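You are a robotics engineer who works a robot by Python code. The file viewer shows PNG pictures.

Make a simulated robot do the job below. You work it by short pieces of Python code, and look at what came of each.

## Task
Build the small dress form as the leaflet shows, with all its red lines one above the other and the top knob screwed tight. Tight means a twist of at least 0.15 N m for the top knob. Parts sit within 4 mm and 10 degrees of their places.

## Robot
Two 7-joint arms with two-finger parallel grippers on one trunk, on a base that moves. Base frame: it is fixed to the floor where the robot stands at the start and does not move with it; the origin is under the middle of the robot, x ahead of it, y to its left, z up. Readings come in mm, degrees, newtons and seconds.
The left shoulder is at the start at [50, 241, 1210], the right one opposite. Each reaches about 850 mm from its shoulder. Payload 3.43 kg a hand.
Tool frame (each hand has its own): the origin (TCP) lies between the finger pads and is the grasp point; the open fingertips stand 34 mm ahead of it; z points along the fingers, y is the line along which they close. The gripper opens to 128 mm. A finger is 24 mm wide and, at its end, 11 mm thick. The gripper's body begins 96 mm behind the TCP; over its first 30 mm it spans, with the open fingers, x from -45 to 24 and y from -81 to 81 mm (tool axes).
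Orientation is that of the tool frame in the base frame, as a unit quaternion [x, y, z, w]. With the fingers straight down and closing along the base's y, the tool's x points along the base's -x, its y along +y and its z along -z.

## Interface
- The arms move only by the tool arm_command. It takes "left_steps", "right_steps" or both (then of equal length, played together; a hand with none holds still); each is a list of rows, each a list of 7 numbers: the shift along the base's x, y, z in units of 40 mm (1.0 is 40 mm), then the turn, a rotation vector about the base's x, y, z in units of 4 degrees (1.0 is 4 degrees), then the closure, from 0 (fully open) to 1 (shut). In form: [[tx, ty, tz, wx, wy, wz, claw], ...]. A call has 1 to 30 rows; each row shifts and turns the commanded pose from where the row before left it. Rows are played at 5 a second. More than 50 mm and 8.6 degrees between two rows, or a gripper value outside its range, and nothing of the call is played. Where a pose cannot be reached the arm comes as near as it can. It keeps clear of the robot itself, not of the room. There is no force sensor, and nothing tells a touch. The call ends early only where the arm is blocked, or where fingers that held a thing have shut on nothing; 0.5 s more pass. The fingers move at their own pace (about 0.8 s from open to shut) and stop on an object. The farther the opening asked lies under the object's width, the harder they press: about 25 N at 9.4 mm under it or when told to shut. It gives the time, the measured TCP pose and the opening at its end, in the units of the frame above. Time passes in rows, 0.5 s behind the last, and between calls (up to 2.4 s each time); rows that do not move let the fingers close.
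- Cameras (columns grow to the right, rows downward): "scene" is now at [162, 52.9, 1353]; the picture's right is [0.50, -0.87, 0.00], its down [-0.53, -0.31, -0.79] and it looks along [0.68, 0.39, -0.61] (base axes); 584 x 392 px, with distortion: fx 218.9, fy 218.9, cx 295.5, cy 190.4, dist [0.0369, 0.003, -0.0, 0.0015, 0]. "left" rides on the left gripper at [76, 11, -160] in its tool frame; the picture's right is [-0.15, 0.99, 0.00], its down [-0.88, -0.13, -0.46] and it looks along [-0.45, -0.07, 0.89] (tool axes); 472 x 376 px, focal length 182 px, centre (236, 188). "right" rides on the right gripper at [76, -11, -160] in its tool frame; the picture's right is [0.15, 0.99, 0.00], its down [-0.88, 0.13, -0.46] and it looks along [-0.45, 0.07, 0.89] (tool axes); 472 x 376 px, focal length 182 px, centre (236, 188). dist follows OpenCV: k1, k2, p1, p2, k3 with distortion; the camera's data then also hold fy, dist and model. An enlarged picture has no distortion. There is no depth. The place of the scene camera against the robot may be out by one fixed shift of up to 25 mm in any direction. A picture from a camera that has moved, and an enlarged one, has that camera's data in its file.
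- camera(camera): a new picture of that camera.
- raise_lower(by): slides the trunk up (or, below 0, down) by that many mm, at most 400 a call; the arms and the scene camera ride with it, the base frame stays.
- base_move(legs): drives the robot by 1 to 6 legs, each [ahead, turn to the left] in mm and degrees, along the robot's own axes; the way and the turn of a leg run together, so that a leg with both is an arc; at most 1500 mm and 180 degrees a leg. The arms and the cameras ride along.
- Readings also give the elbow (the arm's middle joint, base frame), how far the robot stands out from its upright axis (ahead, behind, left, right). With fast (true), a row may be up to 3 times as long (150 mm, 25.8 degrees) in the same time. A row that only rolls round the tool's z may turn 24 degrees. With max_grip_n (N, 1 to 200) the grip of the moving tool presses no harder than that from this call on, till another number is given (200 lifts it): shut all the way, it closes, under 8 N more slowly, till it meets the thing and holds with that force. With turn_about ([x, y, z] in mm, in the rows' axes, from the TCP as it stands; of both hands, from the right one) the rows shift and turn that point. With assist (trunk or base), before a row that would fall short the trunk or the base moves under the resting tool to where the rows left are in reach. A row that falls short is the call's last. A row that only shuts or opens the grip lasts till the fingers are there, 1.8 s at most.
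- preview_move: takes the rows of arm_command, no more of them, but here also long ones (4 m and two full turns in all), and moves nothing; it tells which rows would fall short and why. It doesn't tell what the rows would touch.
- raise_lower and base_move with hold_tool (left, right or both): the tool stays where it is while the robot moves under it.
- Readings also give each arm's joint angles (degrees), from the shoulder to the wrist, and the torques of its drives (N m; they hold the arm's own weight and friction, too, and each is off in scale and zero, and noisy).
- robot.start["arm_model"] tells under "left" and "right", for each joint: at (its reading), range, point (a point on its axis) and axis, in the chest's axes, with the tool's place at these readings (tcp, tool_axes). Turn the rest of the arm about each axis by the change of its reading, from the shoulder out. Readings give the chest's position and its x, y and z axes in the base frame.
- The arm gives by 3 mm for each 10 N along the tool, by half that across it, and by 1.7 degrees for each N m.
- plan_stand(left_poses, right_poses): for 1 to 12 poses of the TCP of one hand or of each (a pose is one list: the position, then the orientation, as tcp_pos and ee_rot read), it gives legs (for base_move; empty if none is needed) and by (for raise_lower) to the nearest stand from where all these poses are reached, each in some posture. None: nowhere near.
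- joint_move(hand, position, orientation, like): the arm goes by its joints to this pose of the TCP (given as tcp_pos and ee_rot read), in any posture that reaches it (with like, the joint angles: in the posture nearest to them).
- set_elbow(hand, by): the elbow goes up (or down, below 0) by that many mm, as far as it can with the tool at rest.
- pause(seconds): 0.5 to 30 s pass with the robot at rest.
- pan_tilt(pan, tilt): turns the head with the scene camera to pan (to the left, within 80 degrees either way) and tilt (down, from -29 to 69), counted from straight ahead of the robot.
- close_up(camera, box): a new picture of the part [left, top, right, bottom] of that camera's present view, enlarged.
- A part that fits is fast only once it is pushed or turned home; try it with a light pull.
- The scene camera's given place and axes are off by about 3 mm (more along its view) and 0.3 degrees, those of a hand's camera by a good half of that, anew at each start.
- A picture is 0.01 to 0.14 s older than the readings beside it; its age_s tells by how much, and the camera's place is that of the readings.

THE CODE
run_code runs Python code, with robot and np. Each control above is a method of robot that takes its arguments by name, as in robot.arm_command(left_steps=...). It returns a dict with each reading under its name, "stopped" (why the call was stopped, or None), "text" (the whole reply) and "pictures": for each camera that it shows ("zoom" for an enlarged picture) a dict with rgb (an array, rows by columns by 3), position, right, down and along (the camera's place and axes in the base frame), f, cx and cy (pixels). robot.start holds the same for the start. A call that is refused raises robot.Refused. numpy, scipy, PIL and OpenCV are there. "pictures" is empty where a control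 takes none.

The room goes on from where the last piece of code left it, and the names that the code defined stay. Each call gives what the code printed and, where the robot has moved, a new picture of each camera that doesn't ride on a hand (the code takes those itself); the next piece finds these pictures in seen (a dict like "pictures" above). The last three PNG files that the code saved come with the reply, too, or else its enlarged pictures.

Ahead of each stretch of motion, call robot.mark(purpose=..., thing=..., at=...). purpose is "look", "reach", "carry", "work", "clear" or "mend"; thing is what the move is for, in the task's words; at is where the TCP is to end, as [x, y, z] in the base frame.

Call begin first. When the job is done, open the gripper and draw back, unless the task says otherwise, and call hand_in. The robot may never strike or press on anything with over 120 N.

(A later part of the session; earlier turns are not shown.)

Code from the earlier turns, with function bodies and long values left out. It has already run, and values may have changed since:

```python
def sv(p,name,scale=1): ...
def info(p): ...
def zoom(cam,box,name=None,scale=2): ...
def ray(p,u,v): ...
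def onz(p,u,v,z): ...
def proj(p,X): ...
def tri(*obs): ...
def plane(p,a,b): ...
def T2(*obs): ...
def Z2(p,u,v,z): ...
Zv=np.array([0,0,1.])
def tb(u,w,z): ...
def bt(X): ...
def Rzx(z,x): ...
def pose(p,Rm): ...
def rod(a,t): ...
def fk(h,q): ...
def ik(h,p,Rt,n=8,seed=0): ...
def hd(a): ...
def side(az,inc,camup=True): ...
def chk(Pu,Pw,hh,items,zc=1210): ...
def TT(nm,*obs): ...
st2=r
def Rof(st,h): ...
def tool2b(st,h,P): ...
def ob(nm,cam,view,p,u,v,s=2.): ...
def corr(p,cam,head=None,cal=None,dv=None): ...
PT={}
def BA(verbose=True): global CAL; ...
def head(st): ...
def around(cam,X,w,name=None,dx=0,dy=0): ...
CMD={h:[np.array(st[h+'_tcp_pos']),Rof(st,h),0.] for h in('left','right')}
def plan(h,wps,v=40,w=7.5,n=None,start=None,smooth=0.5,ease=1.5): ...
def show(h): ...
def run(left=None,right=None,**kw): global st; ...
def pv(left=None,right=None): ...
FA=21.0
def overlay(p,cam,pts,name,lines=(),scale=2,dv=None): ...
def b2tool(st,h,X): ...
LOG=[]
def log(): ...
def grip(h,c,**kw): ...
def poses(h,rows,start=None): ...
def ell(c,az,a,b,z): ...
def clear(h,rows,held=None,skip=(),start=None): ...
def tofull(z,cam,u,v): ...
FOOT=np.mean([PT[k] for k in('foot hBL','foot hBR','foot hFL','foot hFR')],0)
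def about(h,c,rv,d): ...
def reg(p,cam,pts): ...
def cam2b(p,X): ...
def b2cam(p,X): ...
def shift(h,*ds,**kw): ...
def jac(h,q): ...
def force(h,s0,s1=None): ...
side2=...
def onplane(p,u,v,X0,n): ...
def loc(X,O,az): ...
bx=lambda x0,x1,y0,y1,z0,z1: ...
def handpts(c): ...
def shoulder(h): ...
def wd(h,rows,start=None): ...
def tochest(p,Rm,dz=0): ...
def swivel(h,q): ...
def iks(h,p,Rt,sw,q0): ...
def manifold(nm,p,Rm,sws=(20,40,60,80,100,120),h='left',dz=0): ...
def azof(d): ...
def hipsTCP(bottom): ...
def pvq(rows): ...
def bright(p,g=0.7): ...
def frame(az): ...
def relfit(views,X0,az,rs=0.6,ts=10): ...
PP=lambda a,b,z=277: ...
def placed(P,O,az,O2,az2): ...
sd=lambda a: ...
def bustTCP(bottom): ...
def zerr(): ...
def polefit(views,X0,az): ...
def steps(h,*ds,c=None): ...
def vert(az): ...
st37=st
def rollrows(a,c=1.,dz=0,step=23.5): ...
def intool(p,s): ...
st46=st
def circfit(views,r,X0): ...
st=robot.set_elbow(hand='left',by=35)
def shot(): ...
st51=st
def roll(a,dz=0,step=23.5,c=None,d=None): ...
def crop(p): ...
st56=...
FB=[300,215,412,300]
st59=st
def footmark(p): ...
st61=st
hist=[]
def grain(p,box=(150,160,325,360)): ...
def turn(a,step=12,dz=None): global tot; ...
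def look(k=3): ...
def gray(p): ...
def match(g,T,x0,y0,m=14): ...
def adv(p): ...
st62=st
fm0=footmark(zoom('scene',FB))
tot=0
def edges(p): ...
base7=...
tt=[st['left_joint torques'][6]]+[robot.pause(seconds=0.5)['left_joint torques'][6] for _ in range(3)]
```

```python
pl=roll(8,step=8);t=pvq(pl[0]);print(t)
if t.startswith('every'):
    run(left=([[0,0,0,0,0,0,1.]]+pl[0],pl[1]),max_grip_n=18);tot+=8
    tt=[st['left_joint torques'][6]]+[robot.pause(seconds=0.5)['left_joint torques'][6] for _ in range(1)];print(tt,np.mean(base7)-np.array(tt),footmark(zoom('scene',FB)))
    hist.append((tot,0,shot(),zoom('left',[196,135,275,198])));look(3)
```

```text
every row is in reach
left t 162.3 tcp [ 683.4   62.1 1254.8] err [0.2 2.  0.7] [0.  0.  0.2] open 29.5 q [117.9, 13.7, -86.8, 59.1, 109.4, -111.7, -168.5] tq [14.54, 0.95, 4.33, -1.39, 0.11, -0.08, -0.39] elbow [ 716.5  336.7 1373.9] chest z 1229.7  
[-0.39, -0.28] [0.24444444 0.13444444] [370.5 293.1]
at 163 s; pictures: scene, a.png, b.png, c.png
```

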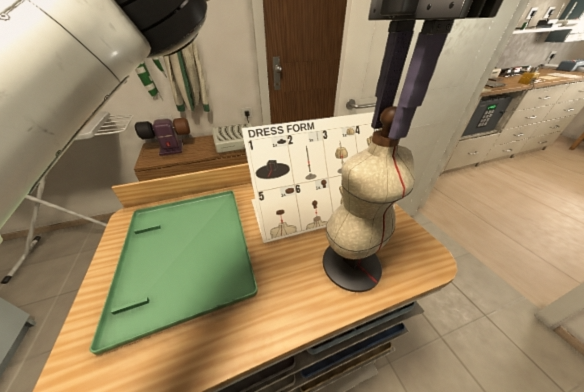

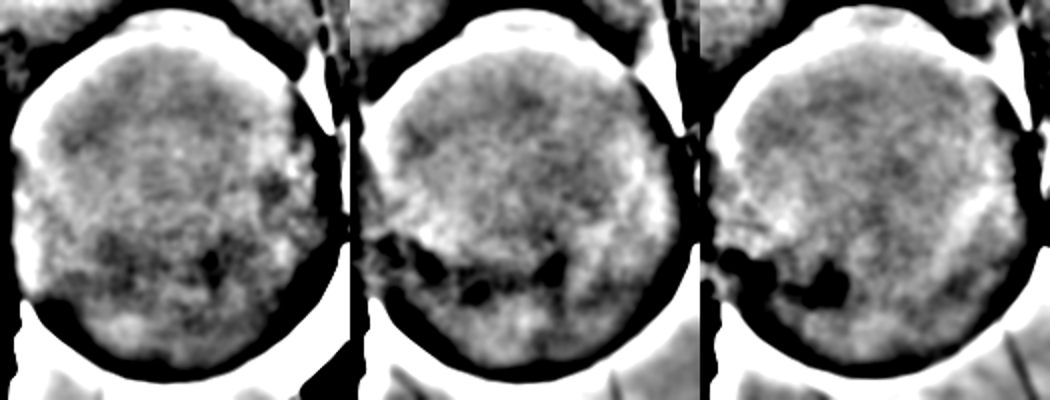

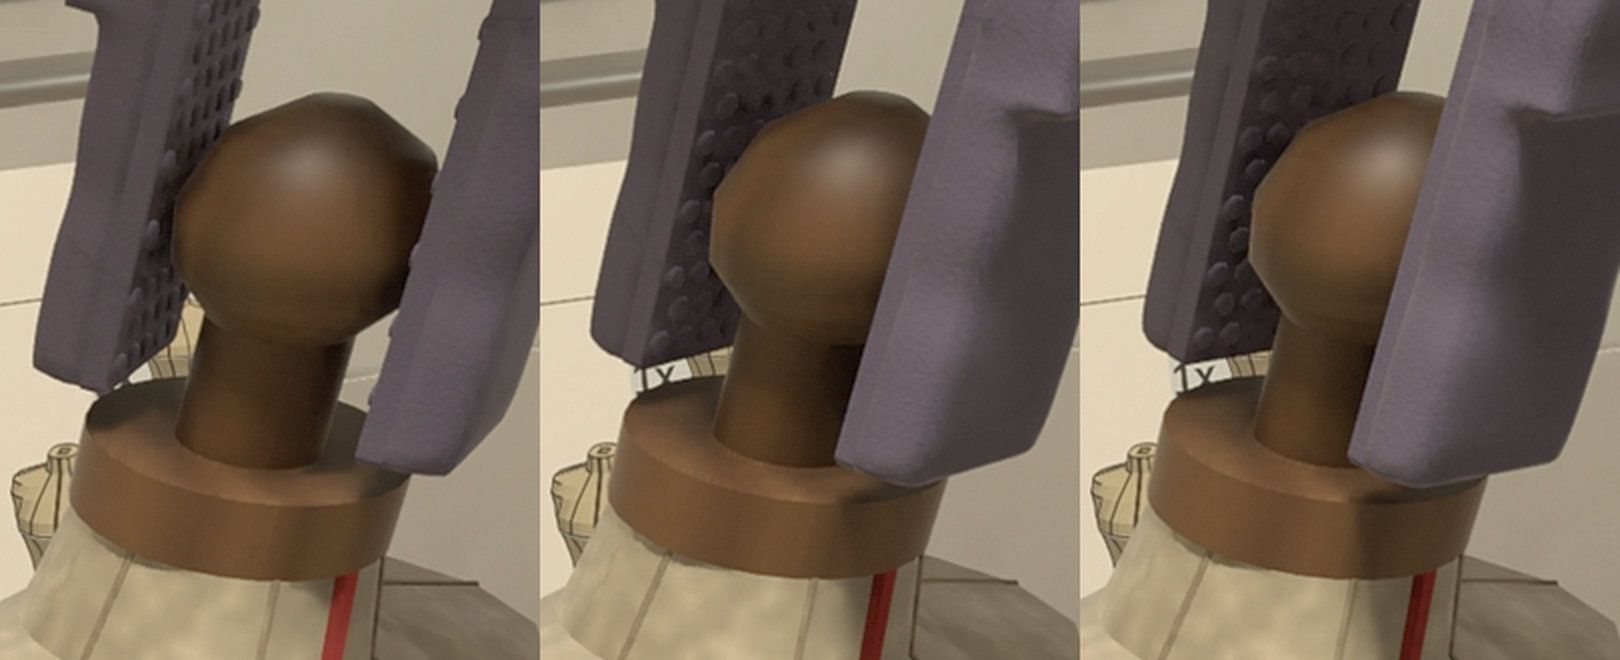

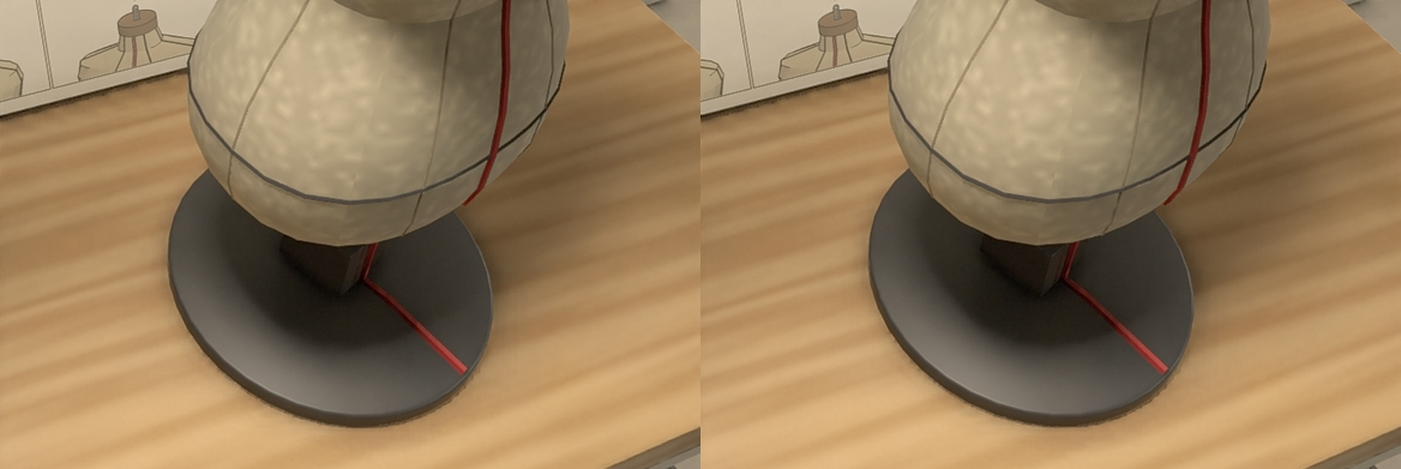

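```python
zA=zoom('scene',[295,130,444,230]);sv(bright(zA,.85),'a.png',2)
zB=zoom('scene',[285,195,434,295]);sv(bright(zB,.85),'b.png',2)
rz=around('right',FOOT+30*Zv,110,'c.png')
```

```text
at 163 s; pictures: a.png, b.png, c.png
```

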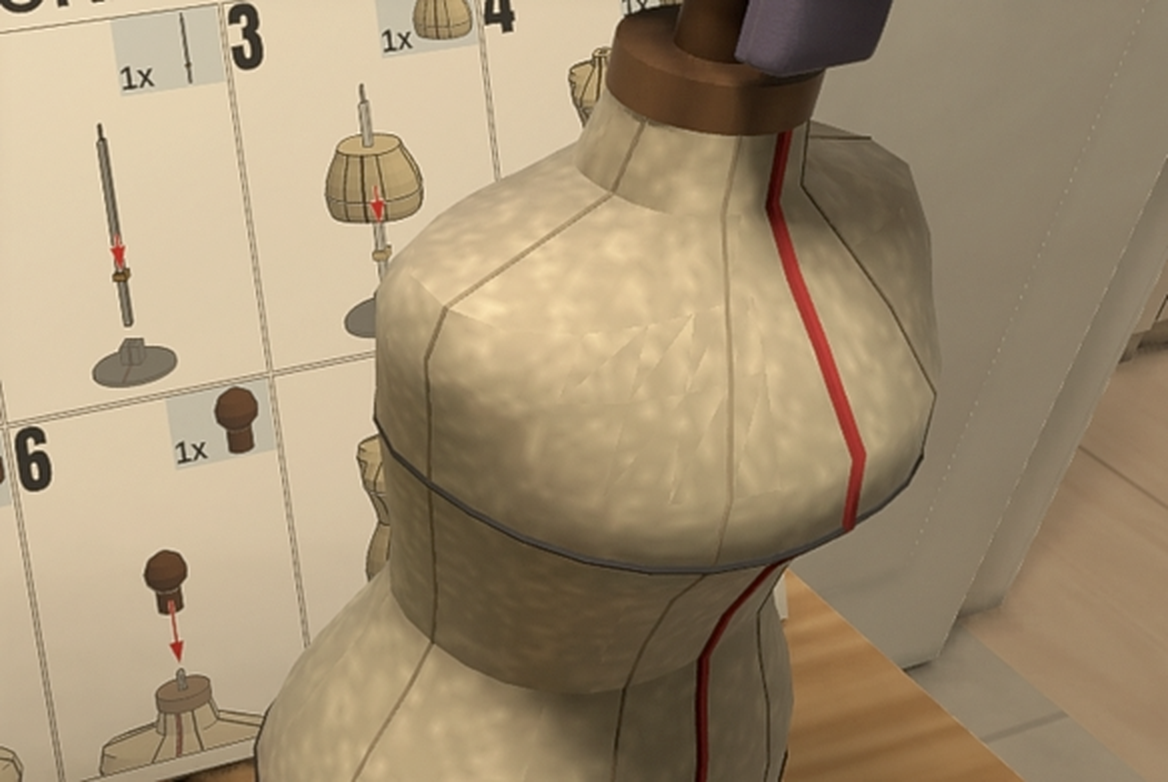

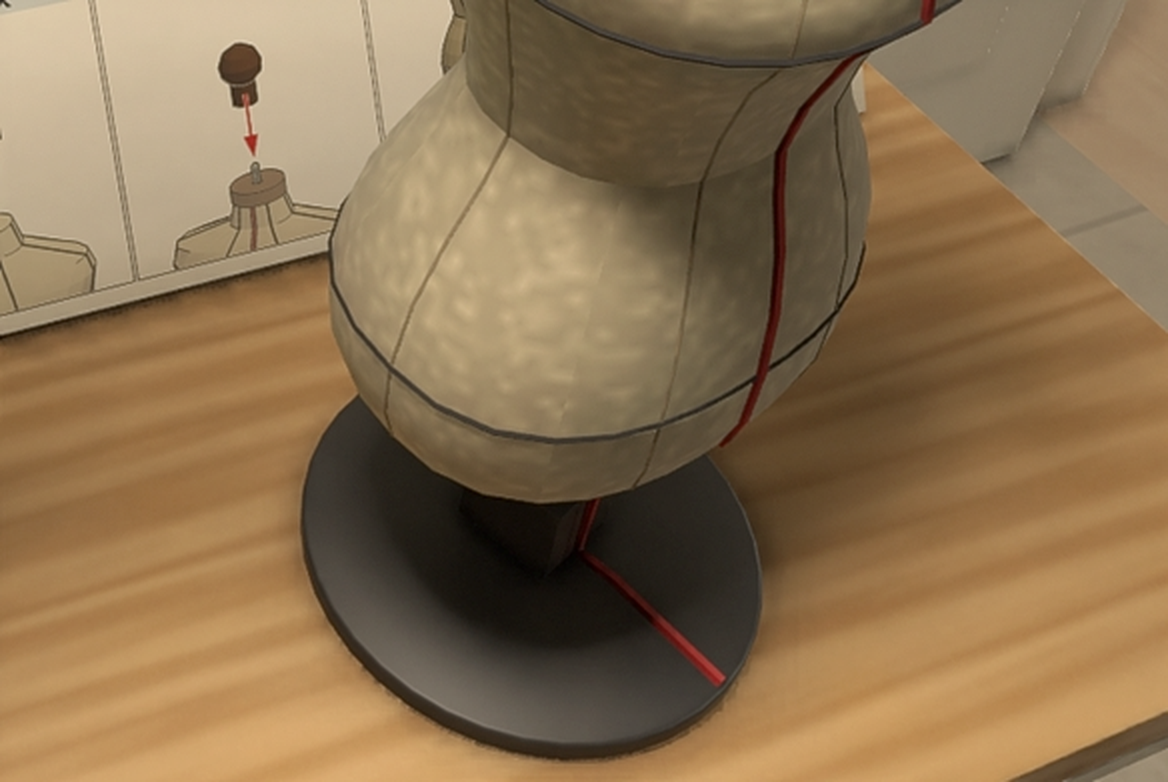

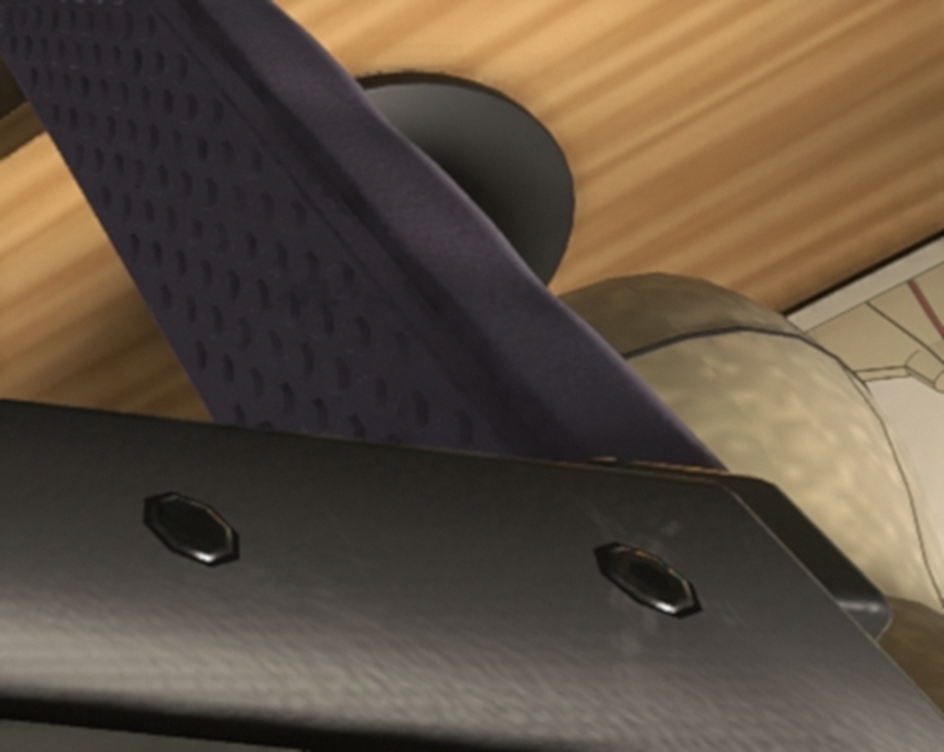

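```python
fx=[(PT['foot red end'],(720,683)),(PT['foot FLb'],(546,573))]
print('foot residual',[np.round((proj(corr(zB,'scene',head(st)),X)[0]+.25)*2-uv,1) for X,uv in fx])
print('hips');relfit([(zB,'scene',fx,[((0,75.3,29.3),(392,369),2),((-48.6,31.7,29.3),(658,427),2),((-51.7,0,29.3),(760,376),2),((-48.6,-31.7,29.3),(836,310),3),((0,49.4,94.5),(508,136),2),((-34.6,23.1,94.5),(702,182),2),((-37,0,94.5),(781,153),3)])],FOOT+59*Zv,FA,rs=np.array([.5,.5,10]),ts=np.array([3,3,1.5]))
print('bust');relfit([(zA,'scene',[],[((0,61.2,50.4),(430,484),2),((-50.4,34.2,50.4),(716,569),2),((-57,0,50.4),(849,527),2),((0,66,95.4),(445,309),2),((0,-66,95.4),(871,138),2),((0,49.4,0),(434,641),2),((-34.6,23.1,0),(625,689),2),((-20.2,0,107),(773,206),3)])],FOOT+155*Zv,FA,rs=np.array([.5,.5,10]),ts=np.array([3,3,2]))
```

```text
foot residual [array([-4.1, -2.4]), array([-8. ,  4.2])]
hips
cost 10.3 offset (back,left,up) [ 0.55 -0.82 -0.08] +- [0.65 1.13 1.14] rot [-0.04 -0.27 -8.17] +- [0.34 0.31 0.45]
bust
cost 8.3 offset (back,left,up) [-1.9   0.79  1.7 ] +- [1.45 1.49 1.26] rot [ 0.18  0.09 -7.83] +- [0.24 0.26 0.3 ]
at 163 s; pictures: none, as the robot has not moved
```

```python
robot.mark(purpose='work',thing='red lines',at=CMD['left'][0].round(1).tolist())
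run(left=roll(-6,step=3));print('twist',np.mean(base7)-st['left_joint torques'][6])
zA2=zoom('scene',[295,130,444,230]);sv(bright(zA2,.85),'a.png',2)
zB2=zoom('scene',[285,195,434,295]);sv(bright(zB2,.85),'b.png',2)
```

```text
left t 164.1 tcp [ 684.2   60.7 1255.1] err [0.9 0.6 1. ] [ 0.1  0.1 -0.4] open 29.5 q [118.9, 13.5, -88.9, 58.6, 111.0, -110.9, -163.7] tq [15.96, 1.37, 4.86, -2.33, 0.0, -0.17, -0.17] elbow [ 709.8  336.5 1376.9] chest z 1229.4  
twist 0.024444444444444435
at 164 s; pictures: scene, a.png, b.png
```

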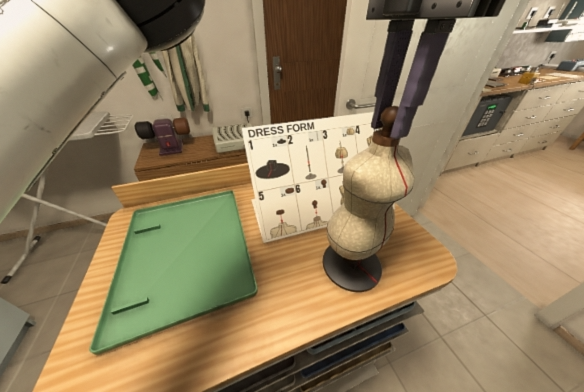

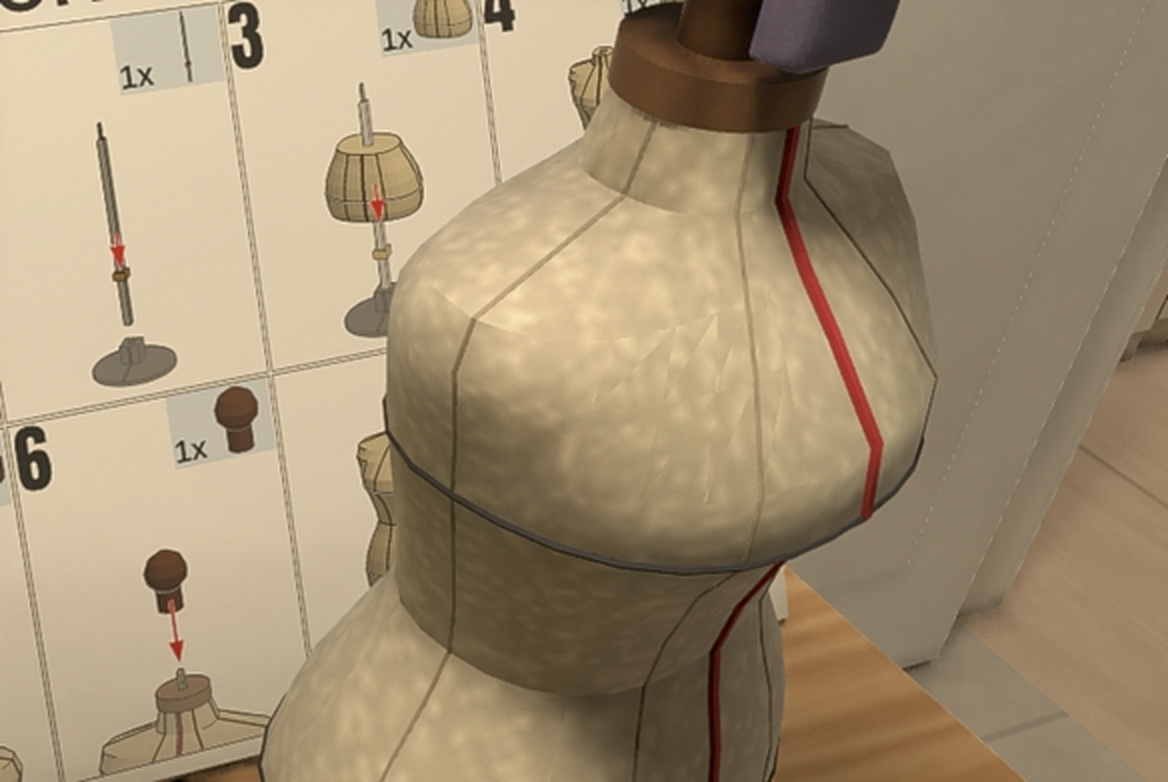

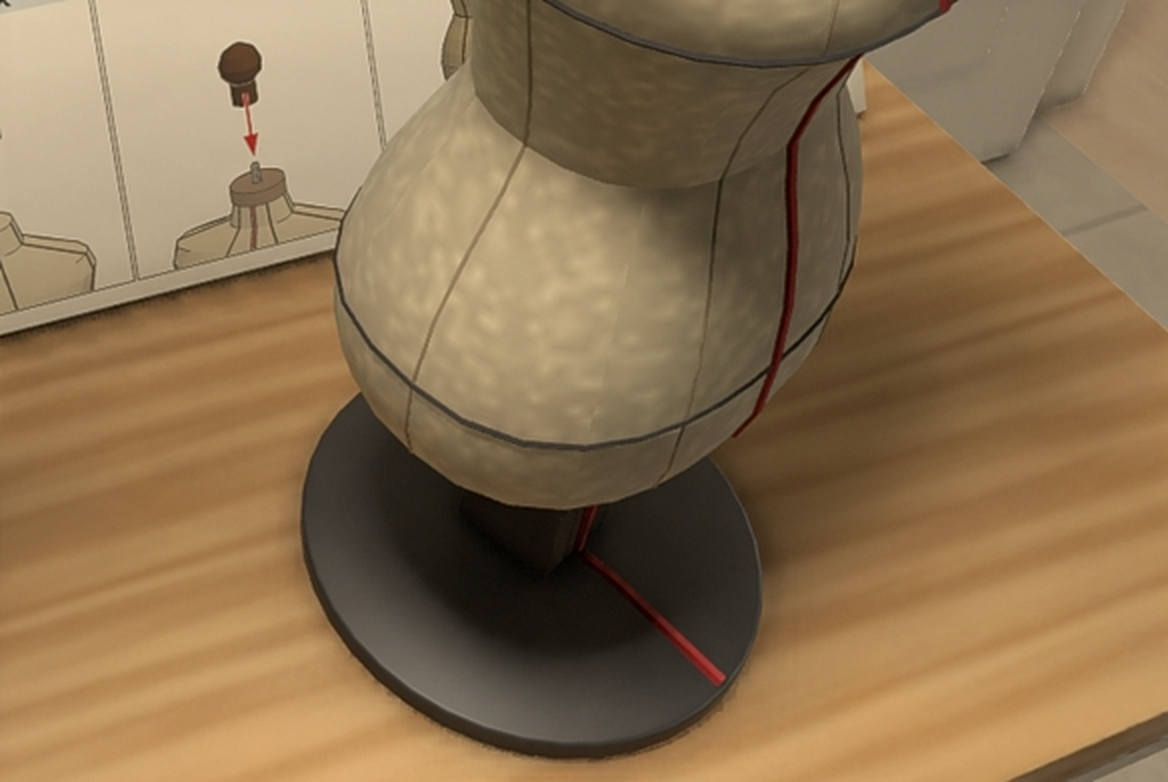

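```python
print('hips');relfit([(zB2,'scene',fx,[((0,75.3,29.3),(413,386),2),((-48.6,31.7,29.3),(684,424),2),((-51.7,0,29.3),(776,364),2),((0,49.4,94.5),(526,144),2),((-34.6,23.1,94.5),(721,180),2),((-37,0,94.5),(793,144),3)])],FOOT+59*Zv,FA,rs=np.array([.5,.5,10]),ts=np.array([3,3,1.5]))
print('bust');_,rr=relfit([(zA2,'scene',[],[((0,61.2,50.4),(454,498),2),((-50.4,34.2,50.4),(746,567),2),((-57,0,50.4),(866,516),2),((0,66,95.4),(473,320),2),((0,-66,95.4),(848,126),2),((0,49.4,0),(450,651),2),((-34.6,23.1,0),(643,687),2),((-20.2,0,107),(784,200),3)])],FOOT+155*Zv,FA,rs=np.array([.5,.5,10]),ts=np.array([3,3,2]))
if abs(rr[2])<4:
    p0=CMD['left'][0];ax=azof(CMD['left'][1].apply([-1,0,0]));print(ax)
    s0=[p0,CMD['left'][1],0.45]
    pl=plan('left',[(p0+45*hd(ax)+28*Zv,None,0.3),(p0+200*hd(ax)+50*Zv,None,0.)],start=s0,v=38)
    t=pvq(pl[0]);print(t);clear('left',pl[0],start=s0,skip=('knob',))
    if t.startswith('every'):
        robot.mark(purpose='clear',thing='top knob',at=pl[1][0].round(1).tolist())
        grip('left',0.45,max_grip_n=200);run(left=pl)
        zA3=zoom('scene',[295,130,444,230]);zB3=zoom('scene',[285,195,434,295]);side2([bright(zA2,.85),bright(zA3,.85)],'a.png',1.3);side2([bright(zB2,.85),bright(zB3,.85)],'b.png',1.3)
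        zF=zoom('scene',[215,95,520,300],'c.png')
```

```text
hips
cost 7.5 offset (back,left,up) [ 0.26 -1.28  0.05] +- [0.7  1.17 1.16] rot [ 0.14 -0.18 -2.84] +- [0.36 0.32 0.52]
bust
cost 8.1 offset (back,left,up) [-2.04  0.76  1.9 ] +- [1.45 1.5  1.27] rot [ 0.3  -0.09 -2.3 ] +- [0.24 0.25 0.29]
96.99999999999991
every row is in reach
{'leaf': [237, 284], 'foot': [299, 428], 'pole': [37, 122], 'board': [458, 521], 'hips': [144, 274], 'bust': [28, 149], 'minz': [1222, 1352]}
left t 165.7 tcp [ 685.4   61.2 1255.3] err [2.1 1.1 1.2] [ 0.1  0.2 -0.4] open 69.9 q [118.9, 13.6, -88.7, 58.8, 111.1, -111.0, -163.6] tq [14.44, 1.55, 4.18, -1.63, -0.05, -0.04, -0.14] elbow [ 709.8  336.5 1376.9] chest z 1229.4  
left t 167.8 tcp [ 658.7  258.5 1306.3] err [-0.1 -0.1  2.2] [-0.2 -0.1  0.2] open 126.1 q [136.2, 42.9, -89.0, 98.0, 130.8, -114.9, -147.8] tq [9.05, -1.94, 4.02, -2.87, -0.09, -0.01, -0.1] elbow [ 758.5  506.  1403.4] chest z 1228.3
at 168 s; pictures: scene, a.png, b.png, c.png
```

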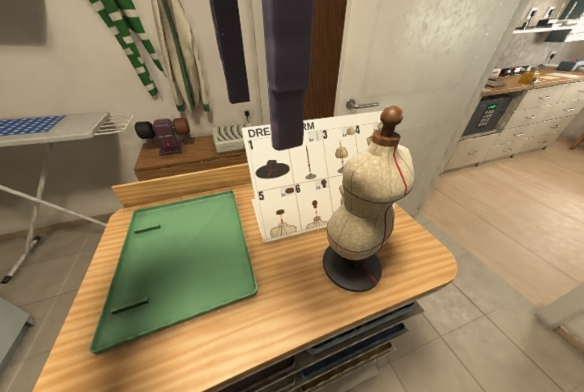

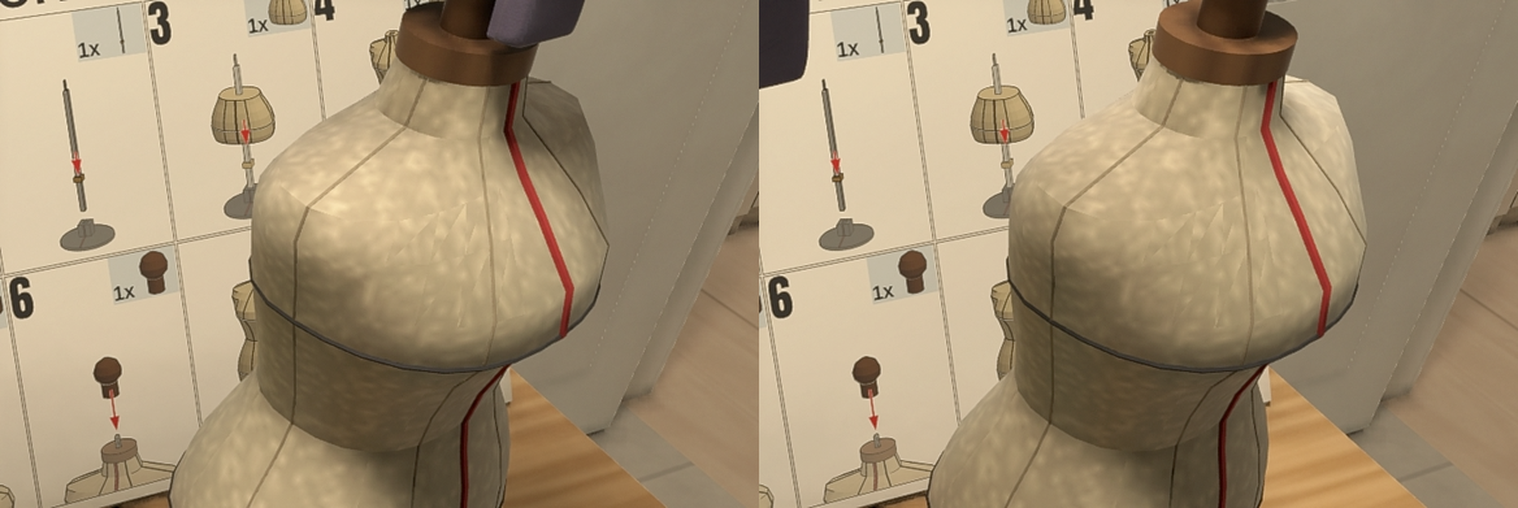

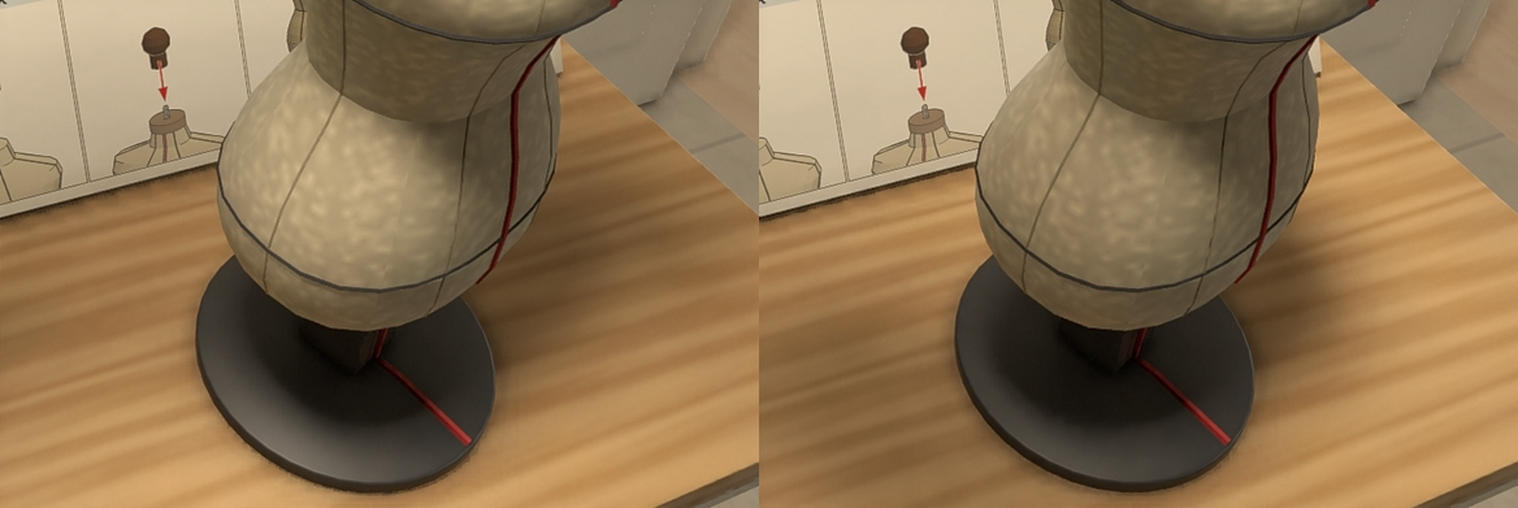

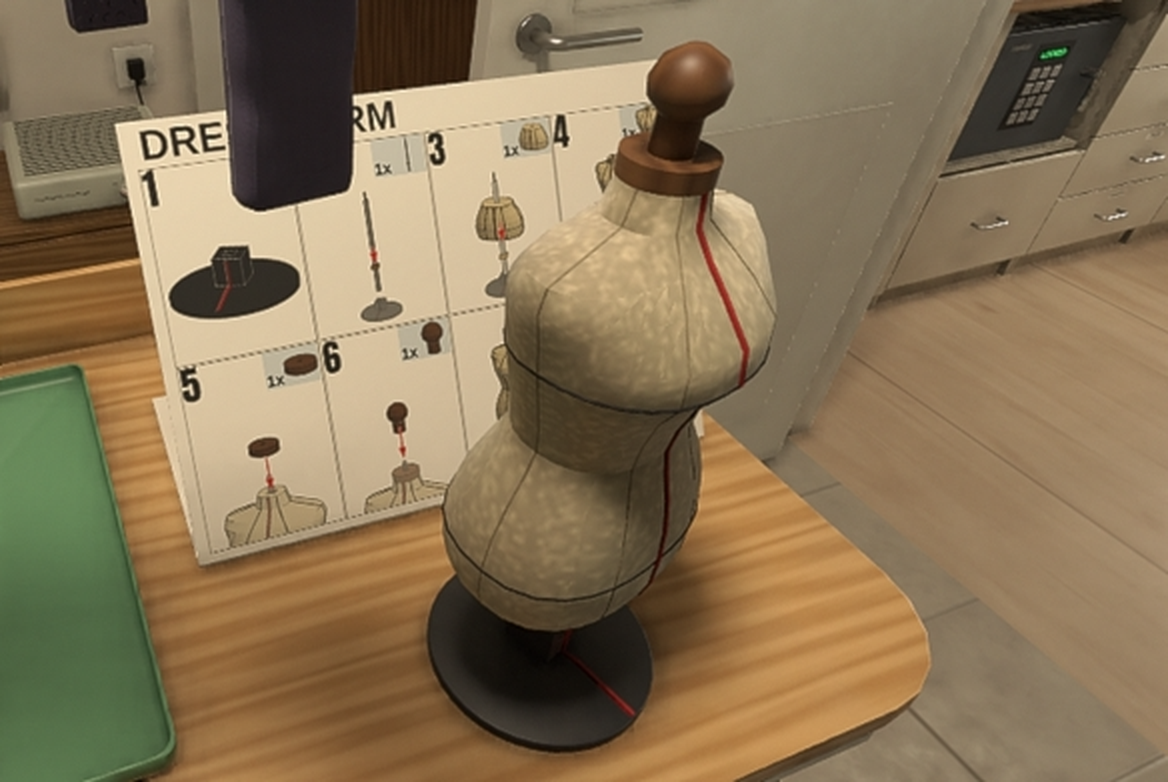

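```python
st=robot.pause(seconds=3);print(st['left_opening'],st['right_opening'])
zF2=zoom('scene',[215,95,520,300]);side2([zF,zF2],'a.png',1.3)
g1,g2=gray(zF),gray(zF2)
for nm,(x,y) in dict(knob=(320,18),bust=(350,160),seam=(255,165),hips=(305,270),foot=(290,330)).items(): print(nm,np.round(match(g2,g1[y:y+40,x:x+45],x,y,6),2))
```

```text
126.1 127.8
knob [0.05 0.06 1.  ]
bust [0.03 0.   1.  ]
seam [ 0.1  -0.06  1.  ]
hips [0.04 0.03 1.  ]
foot [ 0.02 -0.01  1.  ]
at 171 s; pictures: scene, a.png
```

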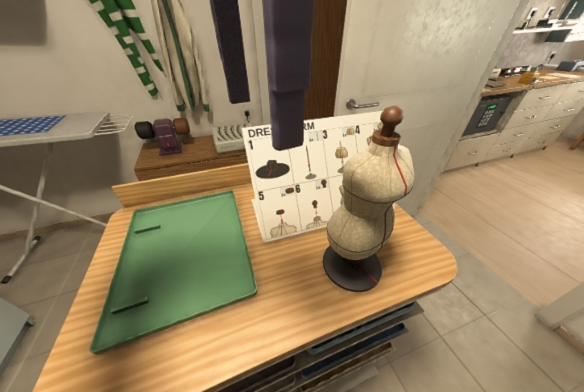

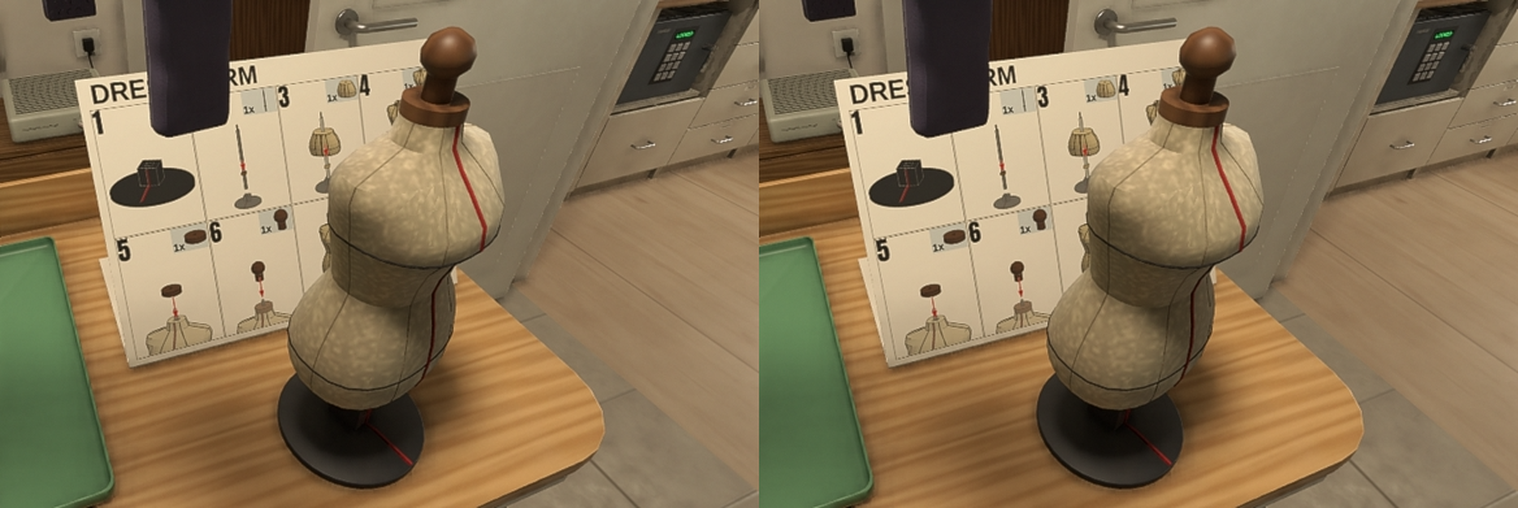

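Request:
hand_in()

```text
Handed in.
```

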